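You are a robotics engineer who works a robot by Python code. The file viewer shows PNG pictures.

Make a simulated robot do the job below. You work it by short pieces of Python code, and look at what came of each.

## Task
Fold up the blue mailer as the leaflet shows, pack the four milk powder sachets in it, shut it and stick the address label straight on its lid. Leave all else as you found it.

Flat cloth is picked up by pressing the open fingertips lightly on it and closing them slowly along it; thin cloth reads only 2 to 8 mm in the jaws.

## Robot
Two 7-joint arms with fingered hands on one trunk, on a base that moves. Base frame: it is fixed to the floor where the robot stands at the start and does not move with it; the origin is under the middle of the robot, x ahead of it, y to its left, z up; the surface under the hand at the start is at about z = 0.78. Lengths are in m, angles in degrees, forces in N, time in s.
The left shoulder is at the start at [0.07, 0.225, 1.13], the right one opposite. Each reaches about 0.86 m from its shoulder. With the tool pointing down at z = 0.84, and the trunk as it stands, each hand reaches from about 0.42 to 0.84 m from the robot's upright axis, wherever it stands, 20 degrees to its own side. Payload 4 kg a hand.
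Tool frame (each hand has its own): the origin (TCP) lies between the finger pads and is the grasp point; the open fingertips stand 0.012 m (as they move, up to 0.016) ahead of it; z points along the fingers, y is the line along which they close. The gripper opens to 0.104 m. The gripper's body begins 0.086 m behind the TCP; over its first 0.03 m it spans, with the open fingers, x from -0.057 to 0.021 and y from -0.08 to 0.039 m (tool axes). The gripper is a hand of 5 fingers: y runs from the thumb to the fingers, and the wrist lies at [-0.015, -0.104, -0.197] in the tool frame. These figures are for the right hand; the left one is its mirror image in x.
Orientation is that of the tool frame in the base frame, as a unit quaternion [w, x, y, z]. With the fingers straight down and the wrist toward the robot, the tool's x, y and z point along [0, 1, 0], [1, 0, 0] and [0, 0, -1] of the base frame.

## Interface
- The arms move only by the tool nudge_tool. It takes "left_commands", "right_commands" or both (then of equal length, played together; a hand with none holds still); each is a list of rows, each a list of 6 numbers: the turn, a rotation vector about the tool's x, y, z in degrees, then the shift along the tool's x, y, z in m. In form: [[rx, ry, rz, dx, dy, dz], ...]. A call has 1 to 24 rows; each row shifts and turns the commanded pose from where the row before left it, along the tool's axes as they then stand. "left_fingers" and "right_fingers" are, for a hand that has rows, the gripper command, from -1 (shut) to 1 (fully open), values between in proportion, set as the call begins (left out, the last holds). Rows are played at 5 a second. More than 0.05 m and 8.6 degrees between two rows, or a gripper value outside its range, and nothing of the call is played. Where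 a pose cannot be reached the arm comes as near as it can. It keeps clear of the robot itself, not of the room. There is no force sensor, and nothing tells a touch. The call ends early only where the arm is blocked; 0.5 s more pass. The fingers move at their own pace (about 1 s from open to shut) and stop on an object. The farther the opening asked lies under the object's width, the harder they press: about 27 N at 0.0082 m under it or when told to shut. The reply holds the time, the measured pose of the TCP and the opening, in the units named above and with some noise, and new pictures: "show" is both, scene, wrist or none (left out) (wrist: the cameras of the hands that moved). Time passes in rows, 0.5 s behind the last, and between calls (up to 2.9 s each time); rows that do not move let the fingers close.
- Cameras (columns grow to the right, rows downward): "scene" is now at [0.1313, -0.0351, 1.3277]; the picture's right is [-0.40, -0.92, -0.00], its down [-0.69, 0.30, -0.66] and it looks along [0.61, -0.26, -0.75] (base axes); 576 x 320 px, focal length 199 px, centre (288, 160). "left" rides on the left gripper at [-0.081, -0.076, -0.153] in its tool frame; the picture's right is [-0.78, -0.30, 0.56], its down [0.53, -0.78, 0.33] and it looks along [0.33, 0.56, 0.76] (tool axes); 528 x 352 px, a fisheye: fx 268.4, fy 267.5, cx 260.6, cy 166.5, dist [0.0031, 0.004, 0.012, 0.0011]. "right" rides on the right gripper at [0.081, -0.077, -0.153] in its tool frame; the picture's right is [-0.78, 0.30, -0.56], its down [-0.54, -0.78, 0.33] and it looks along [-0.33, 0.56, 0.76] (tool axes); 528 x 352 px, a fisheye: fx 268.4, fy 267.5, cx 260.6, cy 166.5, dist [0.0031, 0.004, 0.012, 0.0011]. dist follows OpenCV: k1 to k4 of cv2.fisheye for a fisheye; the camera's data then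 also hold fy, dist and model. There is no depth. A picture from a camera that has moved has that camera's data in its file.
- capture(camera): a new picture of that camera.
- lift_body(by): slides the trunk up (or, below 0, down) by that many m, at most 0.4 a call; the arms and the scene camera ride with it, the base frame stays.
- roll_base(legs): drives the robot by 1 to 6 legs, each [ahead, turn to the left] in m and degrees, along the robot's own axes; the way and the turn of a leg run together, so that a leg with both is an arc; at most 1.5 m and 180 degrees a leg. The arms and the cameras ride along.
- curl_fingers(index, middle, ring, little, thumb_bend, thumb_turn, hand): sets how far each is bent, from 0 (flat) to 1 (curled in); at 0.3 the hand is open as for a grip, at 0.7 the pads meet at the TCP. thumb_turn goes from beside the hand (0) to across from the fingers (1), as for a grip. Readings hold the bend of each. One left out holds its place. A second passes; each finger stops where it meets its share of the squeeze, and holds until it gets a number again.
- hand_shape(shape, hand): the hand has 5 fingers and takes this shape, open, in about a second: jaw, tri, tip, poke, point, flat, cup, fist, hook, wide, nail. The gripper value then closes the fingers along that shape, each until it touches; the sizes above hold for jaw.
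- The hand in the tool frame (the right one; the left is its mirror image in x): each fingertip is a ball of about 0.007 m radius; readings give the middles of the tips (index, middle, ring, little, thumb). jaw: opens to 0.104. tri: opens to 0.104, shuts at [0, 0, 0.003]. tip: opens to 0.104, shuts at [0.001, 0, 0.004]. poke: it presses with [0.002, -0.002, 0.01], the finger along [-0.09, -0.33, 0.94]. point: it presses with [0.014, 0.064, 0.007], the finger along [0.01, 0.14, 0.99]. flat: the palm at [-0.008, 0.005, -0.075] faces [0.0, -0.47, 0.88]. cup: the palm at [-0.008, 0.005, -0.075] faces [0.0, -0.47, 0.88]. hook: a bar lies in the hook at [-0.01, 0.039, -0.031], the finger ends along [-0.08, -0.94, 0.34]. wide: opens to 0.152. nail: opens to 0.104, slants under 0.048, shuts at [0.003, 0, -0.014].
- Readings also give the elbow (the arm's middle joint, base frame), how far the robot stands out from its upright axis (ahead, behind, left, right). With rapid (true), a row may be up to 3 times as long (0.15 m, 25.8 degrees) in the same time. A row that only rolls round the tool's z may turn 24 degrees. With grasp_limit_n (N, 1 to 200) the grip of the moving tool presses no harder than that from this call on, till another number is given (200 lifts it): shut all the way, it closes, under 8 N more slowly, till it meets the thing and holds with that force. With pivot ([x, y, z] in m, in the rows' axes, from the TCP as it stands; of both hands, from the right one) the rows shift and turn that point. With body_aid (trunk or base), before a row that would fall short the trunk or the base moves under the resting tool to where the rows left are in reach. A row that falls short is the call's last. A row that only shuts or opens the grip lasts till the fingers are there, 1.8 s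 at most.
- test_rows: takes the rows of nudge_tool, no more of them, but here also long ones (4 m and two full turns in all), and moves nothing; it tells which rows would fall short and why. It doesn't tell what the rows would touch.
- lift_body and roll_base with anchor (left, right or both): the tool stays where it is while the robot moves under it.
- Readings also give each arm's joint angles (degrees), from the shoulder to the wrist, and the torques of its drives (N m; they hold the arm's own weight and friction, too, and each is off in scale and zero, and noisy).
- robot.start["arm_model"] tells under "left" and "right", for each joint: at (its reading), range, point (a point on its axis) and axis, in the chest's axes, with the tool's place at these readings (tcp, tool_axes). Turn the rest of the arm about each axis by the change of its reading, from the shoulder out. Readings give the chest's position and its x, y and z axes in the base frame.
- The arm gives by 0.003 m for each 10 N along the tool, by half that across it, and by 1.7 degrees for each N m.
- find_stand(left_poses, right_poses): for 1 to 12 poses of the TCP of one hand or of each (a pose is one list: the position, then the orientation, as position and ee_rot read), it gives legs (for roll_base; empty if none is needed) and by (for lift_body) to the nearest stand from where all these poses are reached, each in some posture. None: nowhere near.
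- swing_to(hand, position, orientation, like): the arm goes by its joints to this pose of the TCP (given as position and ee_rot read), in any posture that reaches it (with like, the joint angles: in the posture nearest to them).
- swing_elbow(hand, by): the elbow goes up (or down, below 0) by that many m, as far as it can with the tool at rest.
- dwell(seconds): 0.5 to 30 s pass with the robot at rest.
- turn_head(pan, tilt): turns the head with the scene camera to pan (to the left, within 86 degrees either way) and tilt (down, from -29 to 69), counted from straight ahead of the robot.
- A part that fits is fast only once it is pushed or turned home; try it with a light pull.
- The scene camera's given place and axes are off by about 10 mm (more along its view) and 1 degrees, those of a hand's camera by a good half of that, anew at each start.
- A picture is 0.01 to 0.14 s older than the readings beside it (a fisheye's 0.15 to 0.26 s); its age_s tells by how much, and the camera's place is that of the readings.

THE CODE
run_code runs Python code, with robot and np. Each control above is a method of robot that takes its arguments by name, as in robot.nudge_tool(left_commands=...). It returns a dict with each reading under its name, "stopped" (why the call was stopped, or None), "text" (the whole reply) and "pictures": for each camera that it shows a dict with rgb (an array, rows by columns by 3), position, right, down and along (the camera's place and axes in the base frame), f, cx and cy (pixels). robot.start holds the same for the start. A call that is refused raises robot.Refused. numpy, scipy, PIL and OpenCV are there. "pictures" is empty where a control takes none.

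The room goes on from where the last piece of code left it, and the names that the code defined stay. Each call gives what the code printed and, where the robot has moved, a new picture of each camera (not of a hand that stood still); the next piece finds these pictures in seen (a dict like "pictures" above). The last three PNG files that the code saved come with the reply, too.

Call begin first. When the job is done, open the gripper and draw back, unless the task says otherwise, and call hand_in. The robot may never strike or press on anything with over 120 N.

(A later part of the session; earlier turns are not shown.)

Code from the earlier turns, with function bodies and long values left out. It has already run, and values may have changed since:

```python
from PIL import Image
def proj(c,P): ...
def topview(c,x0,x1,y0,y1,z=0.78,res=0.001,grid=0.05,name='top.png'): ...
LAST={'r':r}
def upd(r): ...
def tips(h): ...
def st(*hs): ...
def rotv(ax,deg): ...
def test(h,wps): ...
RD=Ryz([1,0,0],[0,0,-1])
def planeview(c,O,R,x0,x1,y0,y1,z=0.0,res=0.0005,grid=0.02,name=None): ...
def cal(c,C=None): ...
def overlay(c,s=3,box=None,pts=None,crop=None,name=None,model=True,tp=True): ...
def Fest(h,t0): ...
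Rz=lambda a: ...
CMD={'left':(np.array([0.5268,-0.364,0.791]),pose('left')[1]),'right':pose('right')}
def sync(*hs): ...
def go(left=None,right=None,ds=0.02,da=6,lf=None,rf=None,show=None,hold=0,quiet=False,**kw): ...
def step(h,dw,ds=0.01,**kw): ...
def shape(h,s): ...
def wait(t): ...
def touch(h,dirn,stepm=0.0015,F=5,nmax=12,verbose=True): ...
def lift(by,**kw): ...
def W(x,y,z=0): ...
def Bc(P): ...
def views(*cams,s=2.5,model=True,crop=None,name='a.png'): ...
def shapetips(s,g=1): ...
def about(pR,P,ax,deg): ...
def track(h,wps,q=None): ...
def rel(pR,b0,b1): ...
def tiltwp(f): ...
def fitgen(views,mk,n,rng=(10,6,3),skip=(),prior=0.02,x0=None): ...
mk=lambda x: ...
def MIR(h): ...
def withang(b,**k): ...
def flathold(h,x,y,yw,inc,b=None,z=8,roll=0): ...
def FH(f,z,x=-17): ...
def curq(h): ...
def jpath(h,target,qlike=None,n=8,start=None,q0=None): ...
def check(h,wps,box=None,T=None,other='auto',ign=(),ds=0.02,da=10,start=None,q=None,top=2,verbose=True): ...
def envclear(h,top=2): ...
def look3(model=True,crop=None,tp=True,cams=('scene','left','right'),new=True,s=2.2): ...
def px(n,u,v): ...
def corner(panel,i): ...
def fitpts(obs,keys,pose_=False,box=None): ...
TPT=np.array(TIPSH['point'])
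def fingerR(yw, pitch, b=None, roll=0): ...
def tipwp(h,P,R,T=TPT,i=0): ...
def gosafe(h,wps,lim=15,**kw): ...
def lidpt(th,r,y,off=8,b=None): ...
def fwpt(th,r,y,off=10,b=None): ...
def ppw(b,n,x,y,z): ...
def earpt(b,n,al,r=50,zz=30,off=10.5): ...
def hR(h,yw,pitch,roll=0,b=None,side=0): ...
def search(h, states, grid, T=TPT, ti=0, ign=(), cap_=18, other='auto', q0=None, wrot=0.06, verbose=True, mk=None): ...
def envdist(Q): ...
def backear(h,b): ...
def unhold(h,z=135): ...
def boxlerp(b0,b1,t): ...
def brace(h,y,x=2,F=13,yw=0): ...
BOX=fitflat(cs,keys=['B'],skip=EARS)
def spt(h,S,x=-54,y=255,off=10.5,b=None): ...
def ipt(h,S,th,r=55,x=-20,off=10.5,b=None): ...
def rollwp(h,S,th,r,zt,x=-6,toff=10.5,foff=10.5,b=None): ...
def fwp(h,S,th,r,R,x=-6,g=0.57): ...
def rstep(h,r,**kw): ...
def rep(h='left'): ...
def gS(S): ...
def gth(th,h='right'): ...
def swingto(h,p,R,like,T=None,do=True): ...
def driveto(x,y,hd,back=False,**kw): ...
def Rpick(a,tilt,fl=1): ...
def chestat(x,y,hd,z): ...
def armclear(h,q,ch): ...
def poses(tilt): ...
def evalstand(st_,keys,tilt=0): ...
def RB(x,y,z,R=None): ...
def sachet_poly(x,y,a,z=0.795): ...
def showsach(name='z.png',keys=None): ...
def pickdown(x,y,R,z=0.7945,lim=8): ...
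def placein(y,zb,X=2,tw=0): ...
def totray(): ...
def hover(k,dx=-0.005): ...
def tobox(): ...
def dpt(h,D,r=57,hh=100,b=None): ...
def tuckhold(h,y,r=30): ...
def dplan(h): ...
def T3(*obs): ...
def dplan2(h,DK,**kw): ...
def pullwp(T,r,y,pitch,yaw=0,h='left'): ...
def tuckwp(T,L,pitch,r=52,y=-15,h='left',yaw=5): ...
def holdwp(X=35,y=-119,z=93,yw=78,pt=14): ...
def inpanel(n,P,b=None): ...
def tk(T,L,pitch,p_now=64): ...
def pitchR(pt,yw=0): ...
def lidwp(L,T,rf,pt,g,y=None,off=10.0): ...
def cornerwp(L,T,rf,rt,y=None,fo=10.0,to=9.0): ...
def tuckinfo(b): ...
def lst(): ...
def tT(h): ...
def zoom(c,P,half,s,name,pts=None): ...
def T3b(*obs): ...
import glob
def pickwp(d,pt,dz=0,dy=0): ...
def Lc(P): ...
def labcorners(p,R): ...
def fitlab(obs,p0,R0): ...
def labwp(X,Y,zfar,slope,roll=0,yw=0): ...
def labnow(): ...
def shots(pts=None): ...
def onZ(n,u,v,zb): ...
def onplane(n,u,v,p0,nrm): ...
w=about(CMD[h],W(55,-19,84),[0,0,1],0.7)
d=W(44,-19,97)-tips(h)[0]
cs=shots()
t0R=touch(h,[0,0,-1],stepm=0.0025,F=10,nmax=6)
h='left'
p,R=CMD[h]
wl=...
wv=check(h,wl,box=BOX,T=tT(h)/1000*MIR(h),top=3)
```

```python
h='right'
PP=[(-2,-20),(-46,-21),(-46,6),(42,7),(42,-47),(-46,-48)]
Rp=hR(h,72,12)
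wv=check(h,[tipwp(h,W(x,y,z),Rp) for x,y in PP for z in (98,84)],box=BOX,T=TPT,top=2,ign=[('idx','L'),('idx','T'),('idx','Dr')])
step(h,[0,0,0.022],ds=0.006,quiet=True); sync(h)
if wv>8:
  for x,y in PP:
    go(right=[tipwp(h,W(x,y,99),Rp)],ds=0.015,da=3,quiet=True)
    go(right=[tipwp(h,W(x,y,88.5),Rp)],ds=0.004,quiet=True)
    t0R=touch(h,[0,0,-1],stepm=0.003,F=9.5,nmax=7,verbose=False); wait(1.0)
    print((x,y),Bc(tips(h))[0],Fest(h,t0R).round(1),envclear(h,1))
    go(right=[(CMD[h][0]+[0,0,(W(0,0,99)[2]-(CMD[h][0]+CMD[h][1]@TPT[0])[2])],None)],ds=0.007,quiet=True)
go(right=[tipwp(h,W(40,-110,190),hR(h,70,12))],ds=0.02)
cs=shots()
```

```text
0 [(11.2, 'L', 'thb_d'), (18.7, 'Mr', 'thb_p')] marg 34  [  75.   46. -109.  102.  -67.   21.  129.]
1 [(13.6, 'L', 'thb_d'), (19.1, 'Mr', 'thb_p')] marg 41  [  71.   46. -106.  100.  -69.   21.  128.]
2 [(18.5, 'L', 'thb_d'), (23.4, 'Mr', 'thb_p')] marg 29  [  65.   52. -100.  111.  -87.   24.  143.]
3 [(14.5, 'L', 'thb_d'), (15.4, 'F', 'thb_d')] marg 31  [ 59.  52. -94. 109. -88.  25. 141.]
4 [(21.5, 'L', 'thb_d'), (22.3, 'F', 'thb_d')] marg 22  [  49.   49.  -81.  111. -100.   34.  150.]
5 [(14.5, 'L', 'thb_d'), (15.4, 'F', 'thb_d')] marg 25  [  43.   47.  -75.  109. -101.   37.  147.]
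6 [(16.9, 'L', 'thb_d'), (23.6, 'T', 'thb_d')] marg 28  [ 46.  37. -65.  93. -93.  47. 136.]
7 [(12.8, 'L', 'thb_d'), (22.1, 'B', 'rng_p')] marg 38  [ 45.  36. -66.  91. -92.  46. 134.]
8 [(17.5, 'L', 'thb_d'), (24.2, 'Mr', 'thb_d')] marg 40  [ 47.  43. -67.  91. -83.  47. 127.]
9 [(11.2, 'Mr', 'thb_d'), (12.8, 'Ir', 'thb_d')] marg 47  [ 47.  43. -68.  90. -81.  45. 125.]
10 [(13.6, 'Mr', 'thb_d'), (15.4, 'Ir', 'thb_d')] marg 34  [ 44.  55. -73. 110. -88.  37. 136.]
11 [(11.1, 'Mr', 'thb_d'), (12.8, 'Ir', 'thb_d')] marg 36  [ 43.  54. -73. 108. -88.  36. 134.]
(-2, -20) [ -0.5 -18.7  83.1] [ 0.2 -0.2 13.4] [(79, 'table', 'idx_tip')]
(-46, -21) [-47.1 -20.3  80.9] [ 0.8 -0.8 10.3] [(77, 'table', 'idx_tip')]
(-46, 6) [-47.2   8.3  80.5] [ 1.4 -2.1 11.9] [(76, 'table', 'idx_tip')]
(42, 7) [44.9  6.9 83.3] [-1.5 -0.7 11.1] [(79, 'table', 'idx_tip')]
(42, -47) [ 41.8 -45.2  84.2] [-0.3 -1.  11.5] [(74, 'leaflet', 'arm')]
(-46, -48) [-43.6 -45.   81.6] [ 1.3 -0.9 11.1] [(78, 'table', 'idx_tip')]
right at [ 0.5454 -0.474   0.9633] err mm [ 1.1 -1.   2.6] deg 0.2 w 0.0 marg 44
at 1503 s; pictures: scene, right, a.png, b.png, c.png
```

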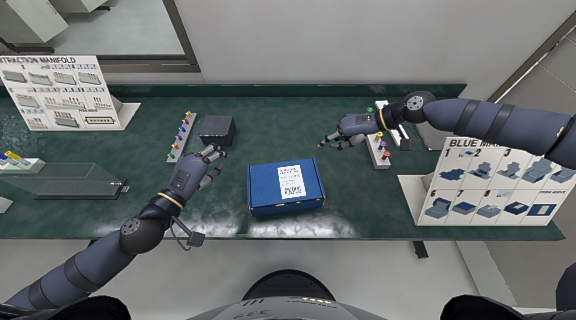

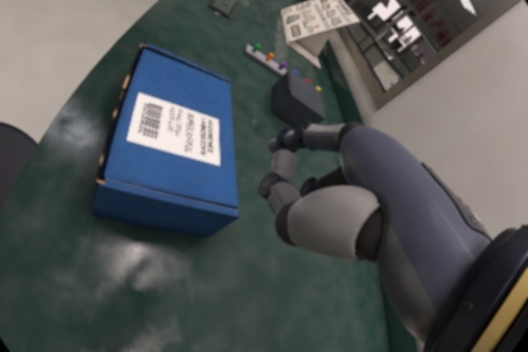

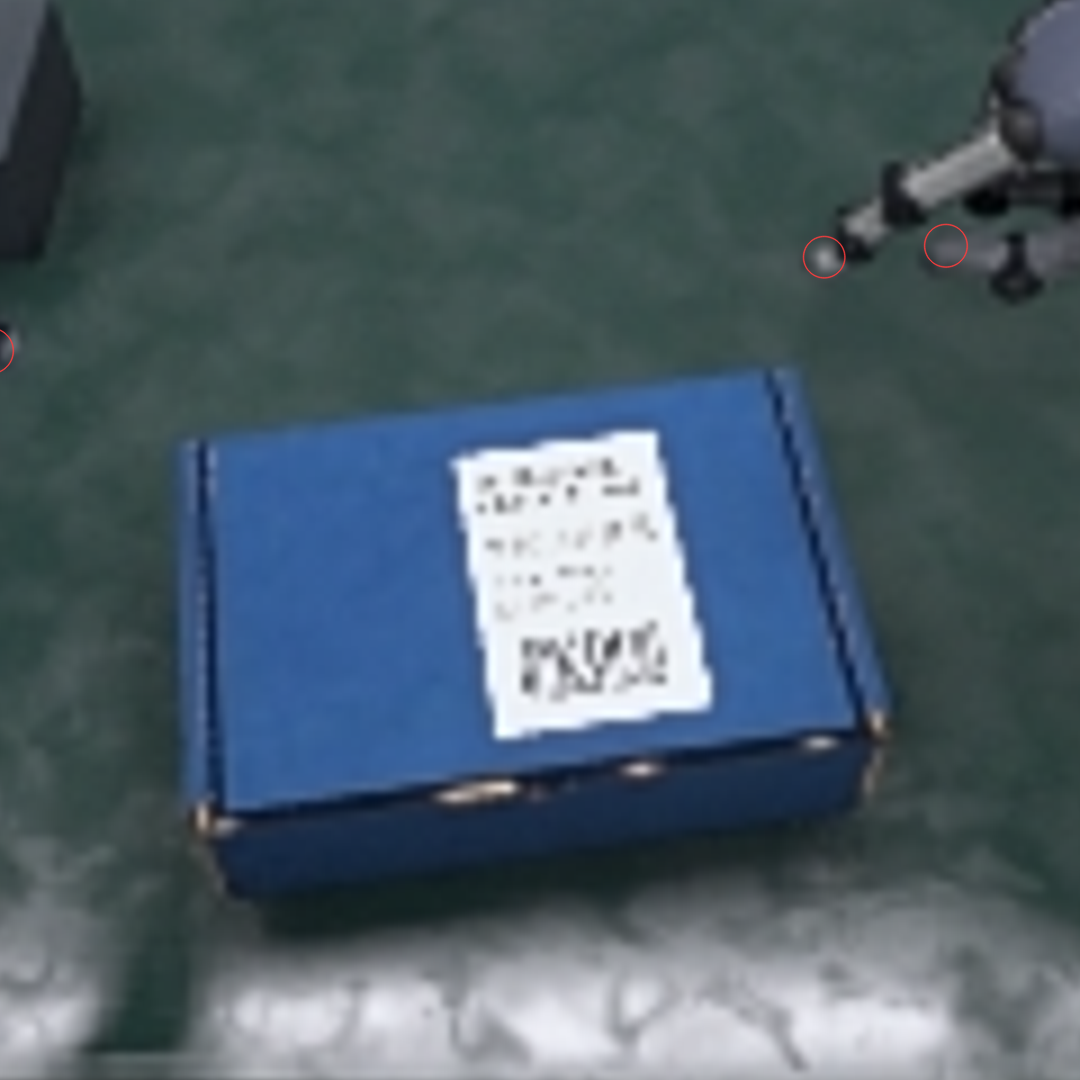

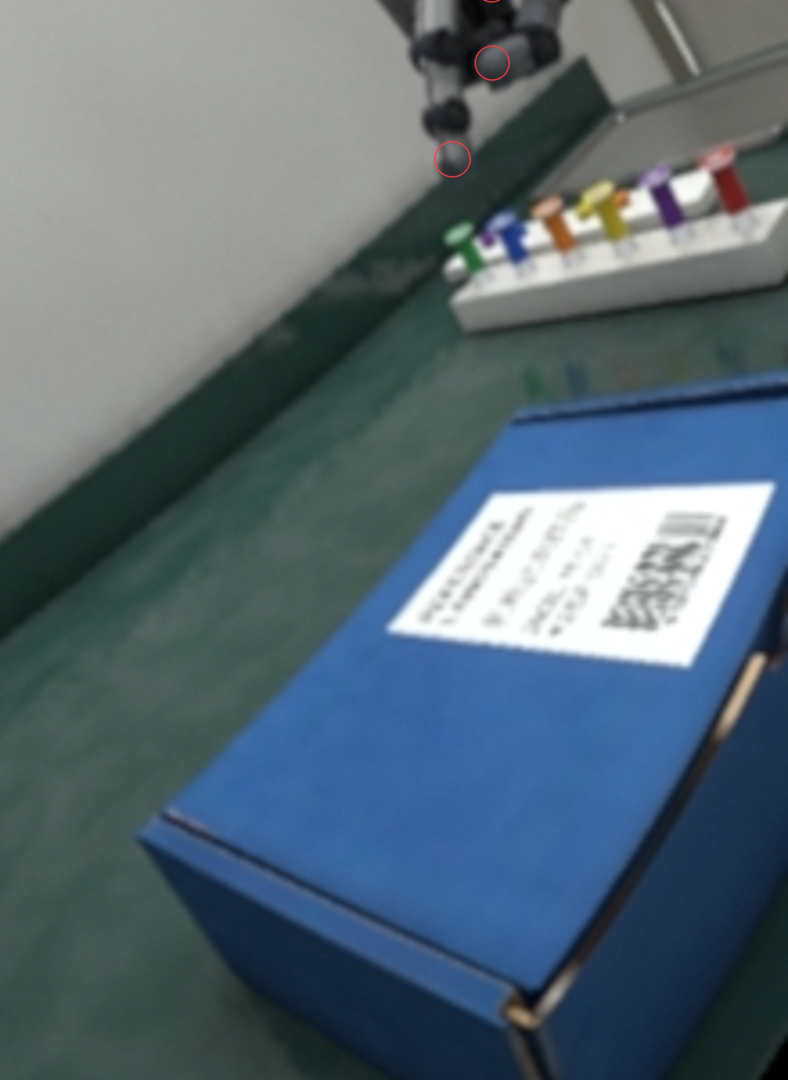

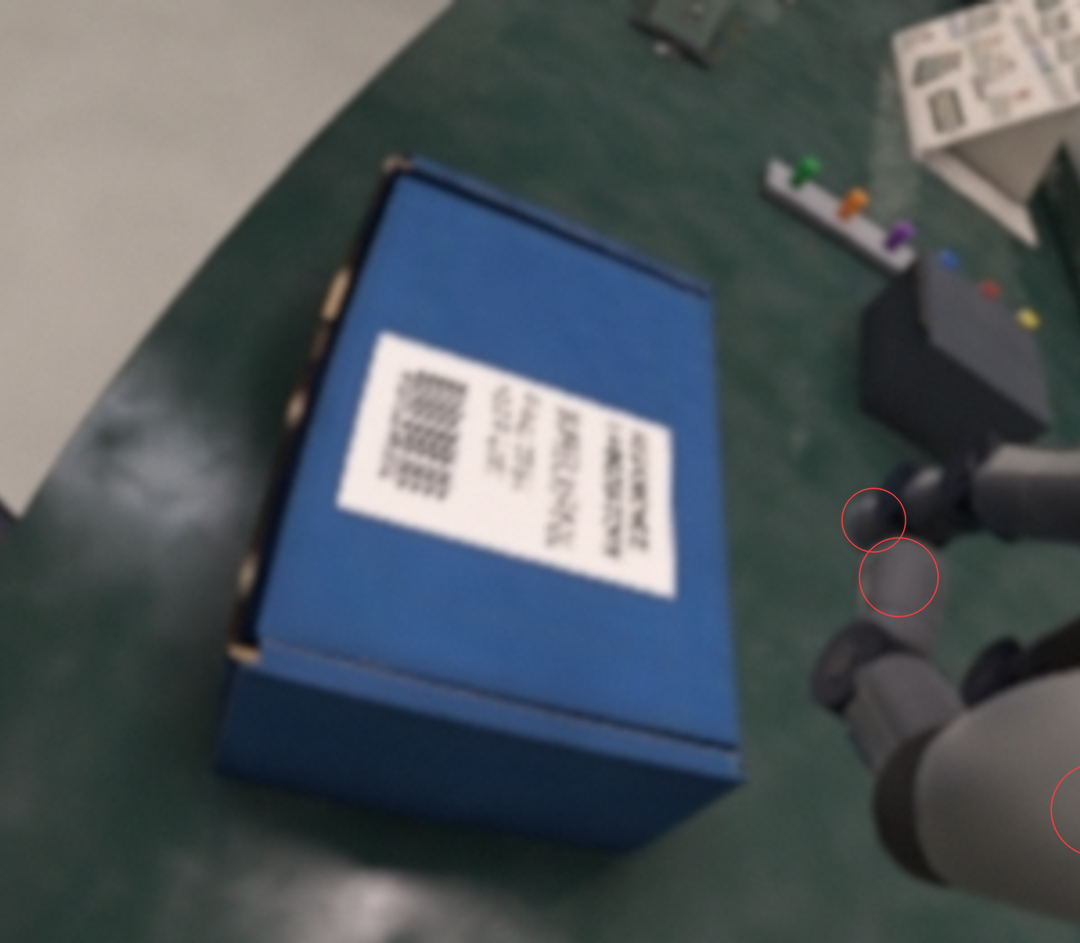

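```python
PL=W(0,0,85)
def meas(lab,lid):
    A={k:Bc(T3b(*v)) for k,v in lab.items()}; B_={k:Bc(T3b(*v)) for k,v in lid.items()}
    def ang(Q):
        e=[Q['BL']-Q['FL'],Q['BR']-Q['FR']]; f=[Q['FL']-Q['FR'],Q['BL']-Q['BR']]
        return [round(float(np.degrees(np.arctan2(v[1],v[0]))),1) for v in e]+[round(float(np.degrees(np.arctan2(-v[0],v[1]))),1) for v in f]
    print('label',A,ang(A),np.mean(list(A.values()),0)); print('lid',B_,ang(B_),np.mean(list(B_.values()),0)); return A,B_
M1=meas(dict(BL=[('a',451,457),('b',387,631),('c',670,428)],BR=[('a',657,430),('b',494,493),('c',677,598)],FR=[('a',714,706),('b',776,483),('c',336,505)],FL=[('a',497,740),('b',691,666),('c',381,332)]),
 dict(BL=[('a',212,442),('b',168,808),('c',711,297)],BR=[('a',767,372),('b',512,423),('c',737,744)],FR=[('a',855,726),('c',259,638)],FL=[('a',228,808),('b',533,992),('c',398,174)]))
```

```text
[ 0.5456 -0.2806  0.8634] res [array([ 0.1, -0.6]), array([-0.2,  0. ]), array([-0.5,  0. ])]
[ 0.5566 -0.3579  0.8633] res [array([-0.6, -0.7]), array([ 0.1, -0.2]), array([-0.6,  0.3])]
[ 0.4419 -0.3728  0.8598] res [array([-0.4, -0.8]), array([0., 0.]), array([-0.6,  0.1])]
[ 0.4315 -0.2968  0.8598] res [array([-0.2, -1. ]), array([-0.3,  0.1]), array([-0.9,  0.1])]
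[ 0.5554 -0.1859  0.8642] res [array([-0.6, -0.8]), array([ 0.2, -0.2]), array([-0.5,  0.2])]
[ 0.5826 -0.4045  0.8632] res [array([-0.1, -0.5]), array([-0.1, -0.1]), array([-0.7,  0.1])]
[ 0.4348 -0.4216  0.8561] res [array([-0.6, -0.8]), array([-0.8,  0.2])]
[ 0.4068 -0.2029  0.8586] res [array([-0.9, -0.3]), array([ 0.9, -0.3]), array([0.1, 0.2])]
label {'BL': array([56.6, 18.6, 80. ]), 'BR': array([ 58.3, -59.4,  79.9]), 'FR': array([-57.3, -60.7,  76.4]), 'FL': array([-58.6,  16.1,  76.4])} [1.2, 0.6, 1.0, 1.2] [ -0.25  -21.35   78.175]
lid {'BL': array([ 77.6, 111.5,  80.8]), 'BR': array([  78.7, -108.7,   79.8]), 'FR': array([ -70.1, -108.2,   72.7]), 'FL': array([-72. , 112.2,  75.2])} [-0.3, -0.2, 0.5, 0.3] [ 3.55   1.7   77.125]
at 1503 s; pictures: none, as the robot has not moved
```

```python
h='right'
before=planeview(cal(cs[2]),BOX['O'],BOX['R'],-0.11,0.11,-0.15,0.15,z=0.080,res=0.0003,name='y.png')
view=CMD[h]
go(right=[tipwp(h,W(25,-21,105),Rp)],ds=0.02,quiet=True); go(right=[tipwp(h,W(25,-21,88.5),Rp)],ds=0.004,quiet=True)
t0R=touch(h,[0,0,-1],stepm=0.002,F=3.5,nmax=5,verbose=False); print(Bc(tips(h))[0],Fest(h,t0R).round(1))
step(h,BOX['R']@np.array([0.008,0,0]),ds=0.002,quiet=True); print(Bc(tips(h))[0],Fest(h,t0R).round(1))
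step(h,[0,0,0.02],ds=0.006,quiet=True)
go(right=[view],ds=0.02)
cs=views('scene','left','right')
after=planeview(cal(cs[2]),BOX['O'],BOX['R'],-0.11,0.11,-0.15,0.15,z=0.080,res=0.0003,name='d.png')
def edges(im):
    g=im.astype(float); out=[]
    for col in (480,560,640):
        wv_=g[:,col-10:col+10].mean(1); white=wv_[:,0]>150; blue=(wv_[:,2]-wv_[:,1]>20)&(wv_[:,2]>70)
        i=np.where(white[40:])[0]+40; j=np.where(blue[40:])[0]+40
        out.append([round(110-0.3*k,1) for k in (j.min(),i.min(),i.max())])
    return out
print('lid back, label far, label near'); print(edges(before)); print(edges(after))
```

```text
[ 26.5 -19.1  84.6] [0.5 1.  3.8]
[ 32.5 -18.8  82.8] [-1.9  0.3  4.7]
right at [ 0.5439 -0.4717  0.9624] err mm [-0.4  1.3  1.7] deg 0.2 w 0.0 marg 44
lid back, label far, label near
[[np.float64(79.7), np.float64(57.5), np.float64(-58.3)], [np.float64(79.7), np.float64(56.9), np.float64(-57.7)], [np.float64(80.0), np.float64(58.1), np.float64(-57.4)]]
[[np.float64(82.7), np.float64(59.6), np.float64(-57.1)], [np.float64(82.4), np.float64(60.2), np.float64(-56.8)], [np.float64(82.4), np.float64(59.9), np.float64(-56.2)]]
at 1514 s; pictures: scene, y.png, d.png
```

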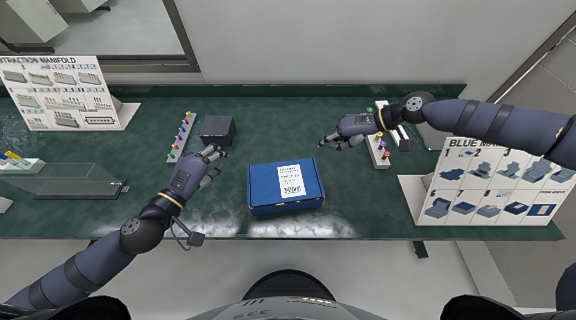

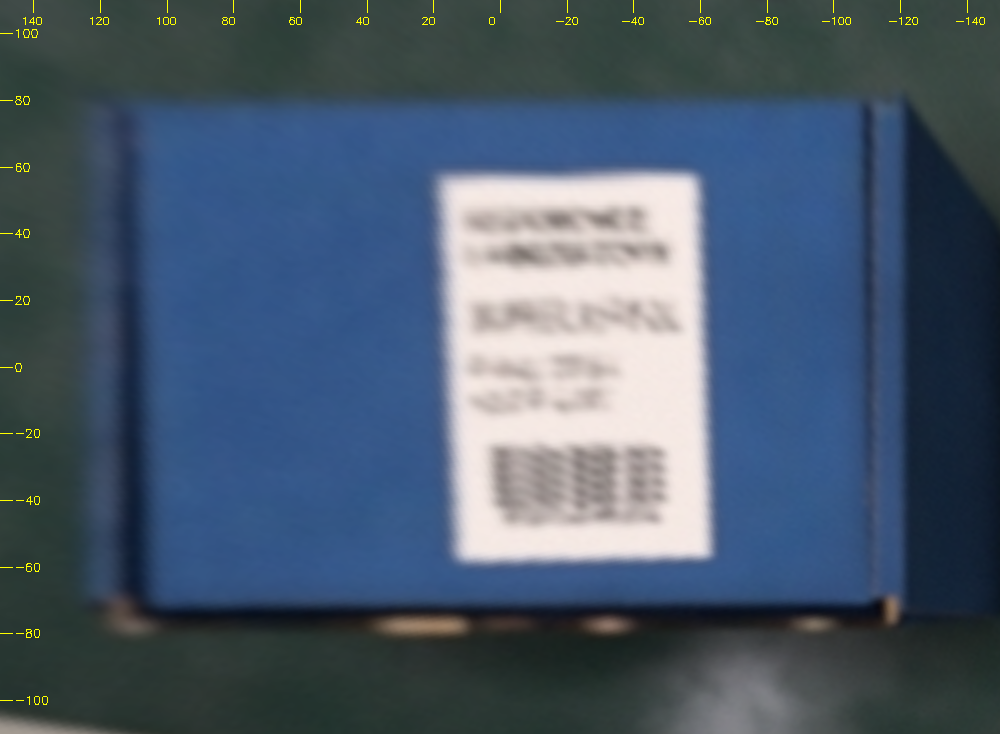

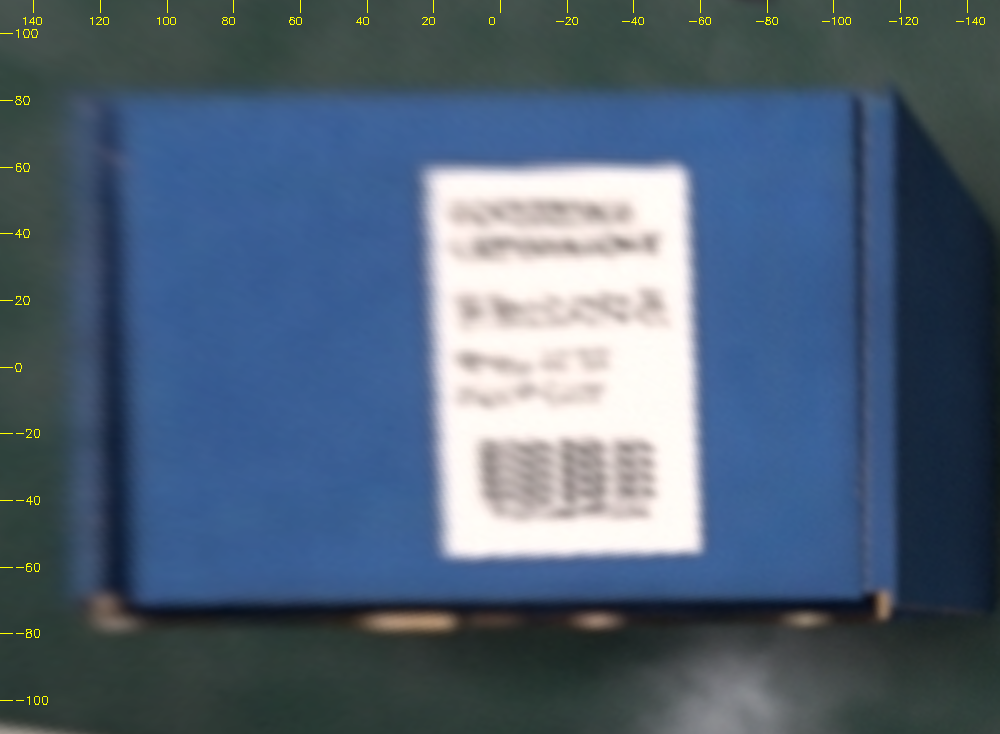

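```python
lift(0.13); sync()
shape('left','jaw'); shape('right','jaw')
go(left=[(None,None)],right=[(None,None)],lf=1,rf=1,hold=2,quiet=True)
wl=[(CMD['left'][0]+[0.03,0.12,0.02],None)]; wr=[(CMD['right'][0]+[-0.03,-0.05,0.10],None)]
a=check('left',wl,box=BOX,T=shapetips('jaw',1),top=2); b_=check('right',wr,box=BOX,T=shapetips('jaw',1),top=2)
ta,tb=test('left',wl),test('right',wr); print(ta.split('\n')[0],'|',tb.split('\n')[0])
if min(a,b_)>60 and ta.startswith('every') and tb.startswith('every'): go(left=wl,right=wr,ds=0.02)
wait(30); st()
cs=views('scene','left','right')
c0=dict(robot.start['pictures']['scene']); c0['cam']='scene'
i0=topview(cal(c0),0.3,1.06,-1.25,0.45,res=0.0015,grid=0.1,name=None); i1=topview(cal(cs[0]),0.3,1.06,-1.25,0.45,res=0.0015,grid=0.1,name=None)
Image.fromarray(np.vstack([i0,i1])).save('y.png')
zoom(cs[0],W(0,0,60),55,9,'a'); zoom(cs[2],W(0,0,60),90,5,'c')
```

```text
chest [0.0386, -0.3083, 1.3824] [array([0.002 , 0.0013, 0.0006]), array([0.0003, 0.0015, 0.0004])]
0 [(223.5, 'Ml', 'thb_tip'), (225.3, 'Sl', 'thb_tip')] marg 7  [-11.  96. -35. 127.  97.  41. -26.]
0 [(186.5, 'leaflet', 'thb_tip'), (238.0, 'Mr', 'idx_tip')] marg 37  [ 83.  69. -86. 107. -57.  54. 128.]
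every row is in reach | every row is in reach
left at [ 0.4989 -0.0184  1.1522] err mm [-3.1  0.3  1.6] deg 0.1 w 0.096 marg 16
right at [ 0.5134 -0.5227  1.1921] err mm [-1.2 -1.2  1. ] deg 0.2 w 0.0954 marg 37
left p [ 0.4991 -0.0187  1.152 ] y [ 0.58 -0.27  0.76] z [ 0.69 -0.32 -0.64] w 0.096 q [-38.5, 54.8, 17.1, 127.7, 132.7, -2.6, -80.3] elb [0.0168, 0.1918, 1.2265]
right p [ 0.5138 -0.5227  1.1916] y [0.22 0.95 0.2 ] z [ 0.05  0.2  -0.98] w 0.0954 q [94.8, 68.7, -99.3, 107.2, -51.5, 50.1, 124.9] elb [0.2413, -0.8383, 1.3887]
at 1552 s; pictures: scene, right, left, y.png, a.png, c.png
```

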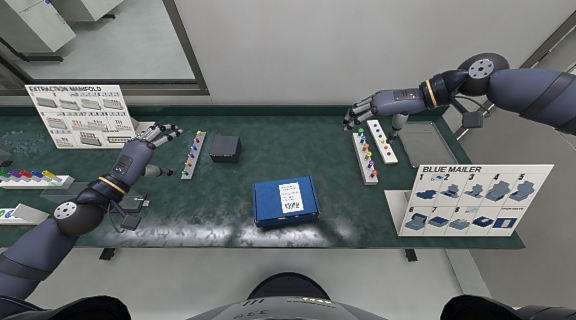

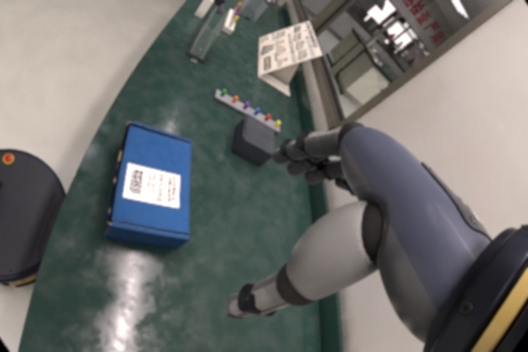

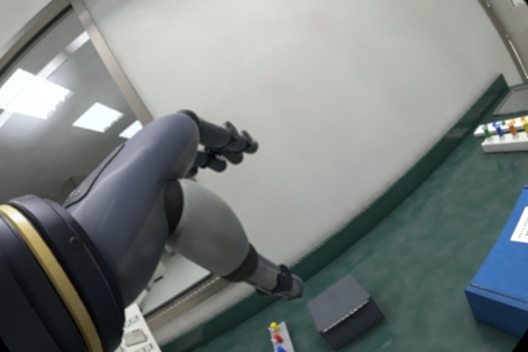

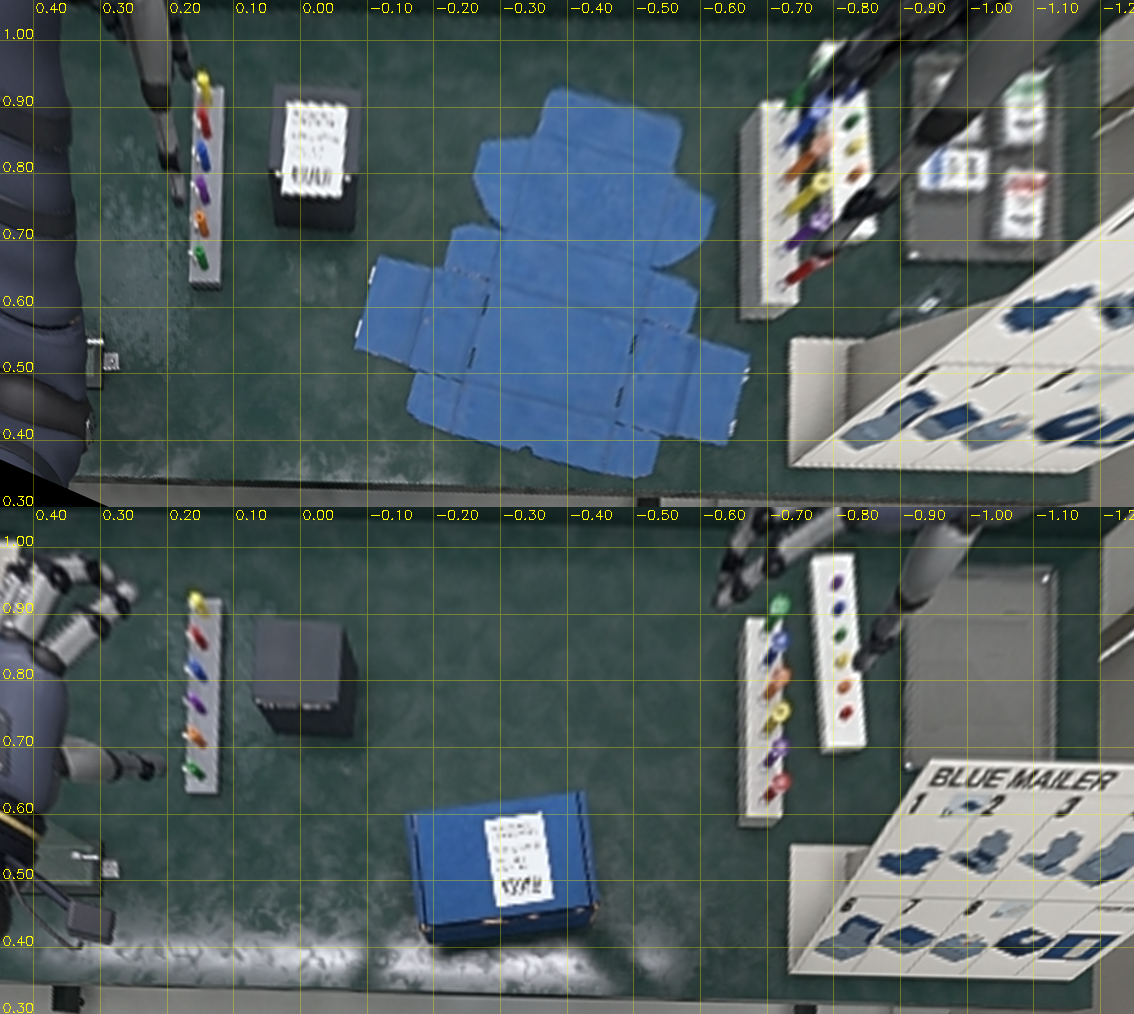

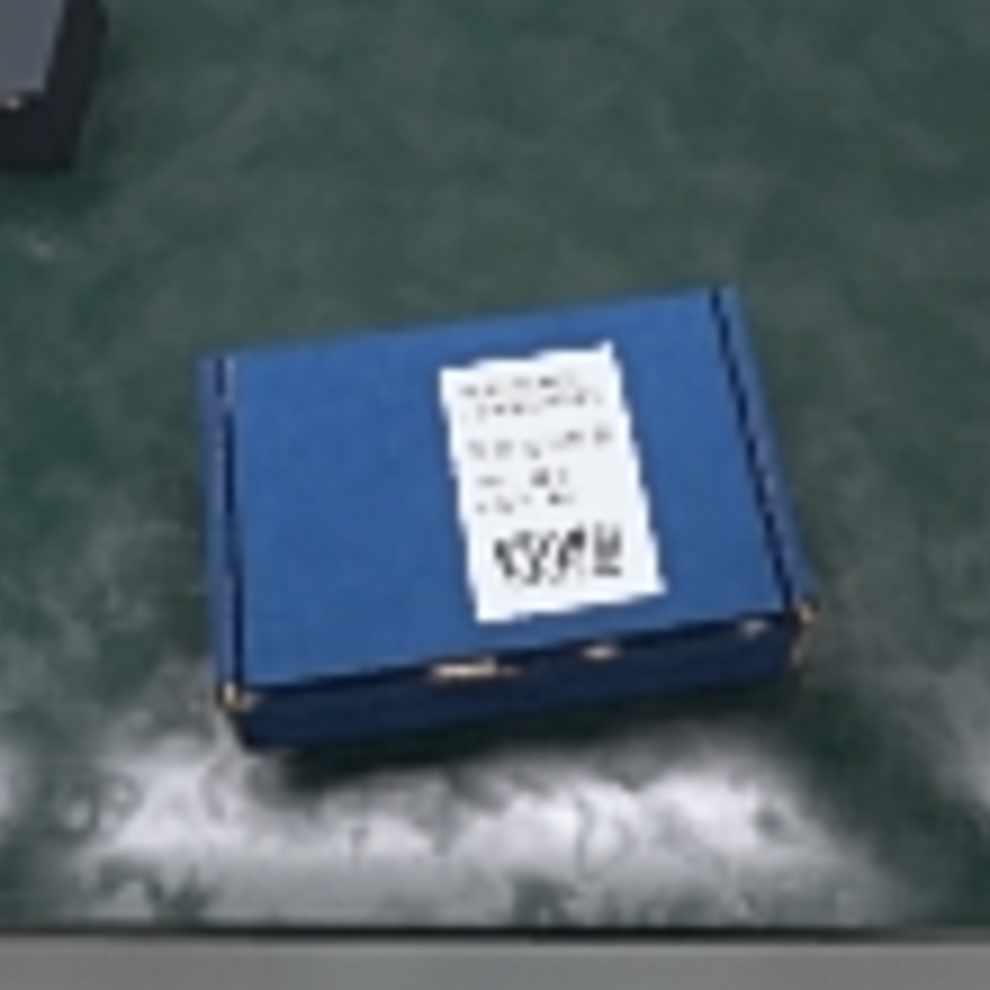

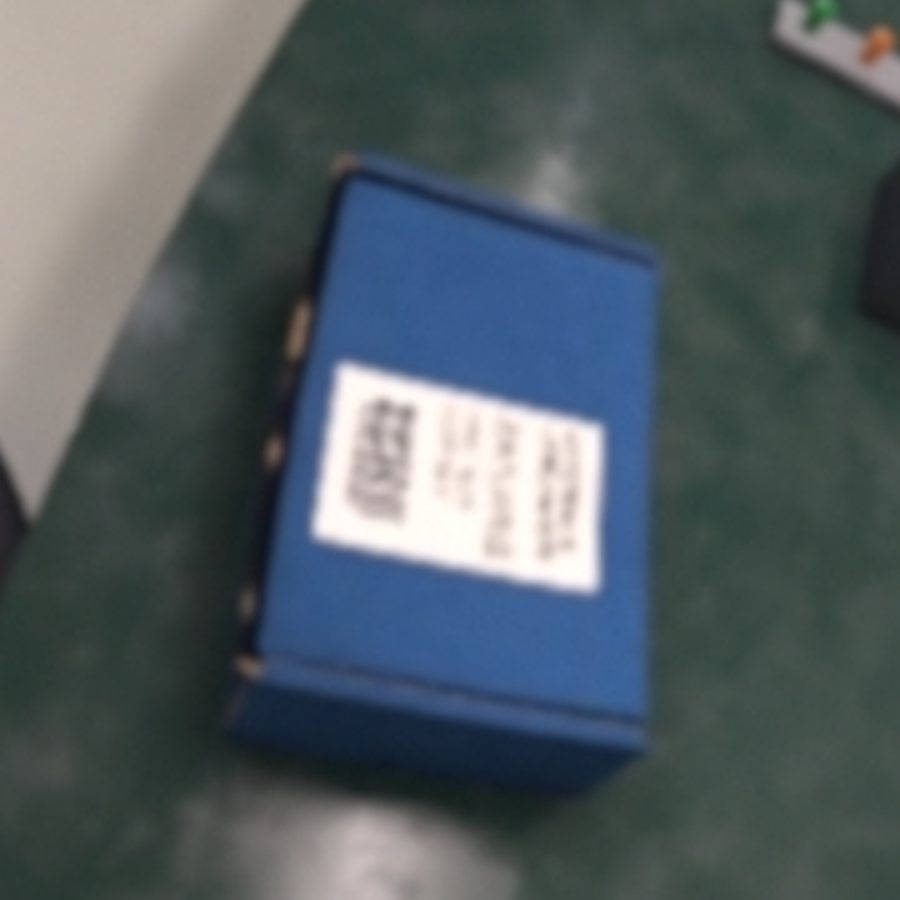

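```python
Pq=np.array([0.6,-0.94,0.78])
overlay(c0,s=12,crop=tuple(int(v) for v in np.r_[proj(cal(c0),Pq)-35,proj(cal(c0),Pq)+35]),name='a.png',model=False,tp=False)
out=[]
for n in ['VIEWS','V2','cs0']:
    for c in globals()[n]:
        try:
            c_=cal(c); u=proj(c_,Pq); H,Wd=c_['rgb'].shape[:2]
            if (Pq-c_['position'])@c_['along']>0 and 0<u[0]<Wd and 0<u[1]<H: out.append((n,np.round(c_['position'],2)))
        except Exception as e: pass
print(out); print(len(glob.glob('pics/*')), sorted(glob.glob('pics/*'))[:5])
```

```text
[('VIEWS', array([ 0.28, -0.12,  0.86])), ('VIEWS', array([ 0.43, -0.42,  1.1 ])), ('VIEWS', array([ 0.6 , -0.42,  1.08])), ('VIEWS', array([ 0.42, -0.5 ,  1.03])), ('VIEWS', array([ 0.39, -0.5 ,  1.23])), ('VIEWS', array([ 0.08, -0.35,  1.47])), ('V2', array([ 0.28, -0.12,  0.86])), ('V2', array([ 0.43, -0.42,  1.1 ])), ('V2', array([ 0.6 , -0.42,  1.08])), ('V2', array([ 0.42, -0.5 ,  1.03])), ('V2', array([ 0.39, -0.5 ,  1.23])), ('V2', array([ 0.08, -0.35,  1.47])), ('V2', array([ 0.1 , -0.36,  1.49])), ('cs0', array([ 0.09, -0.35,  1.38]))]
1864 ['pics/000_left.json', 'pics/000_left.png', 'pics/000_right.json', 'pics/000_right.png', 'pics/000_scene.json']
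at 1552 s; pictures: a.png
```

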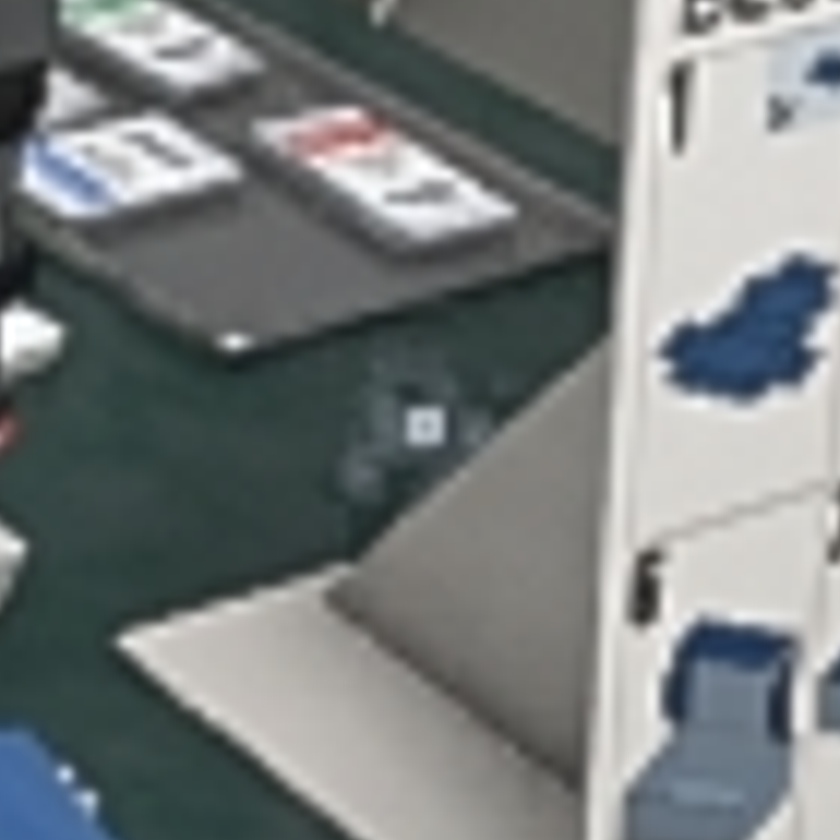

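Request:
hand_in()

```text
Handed in.
```

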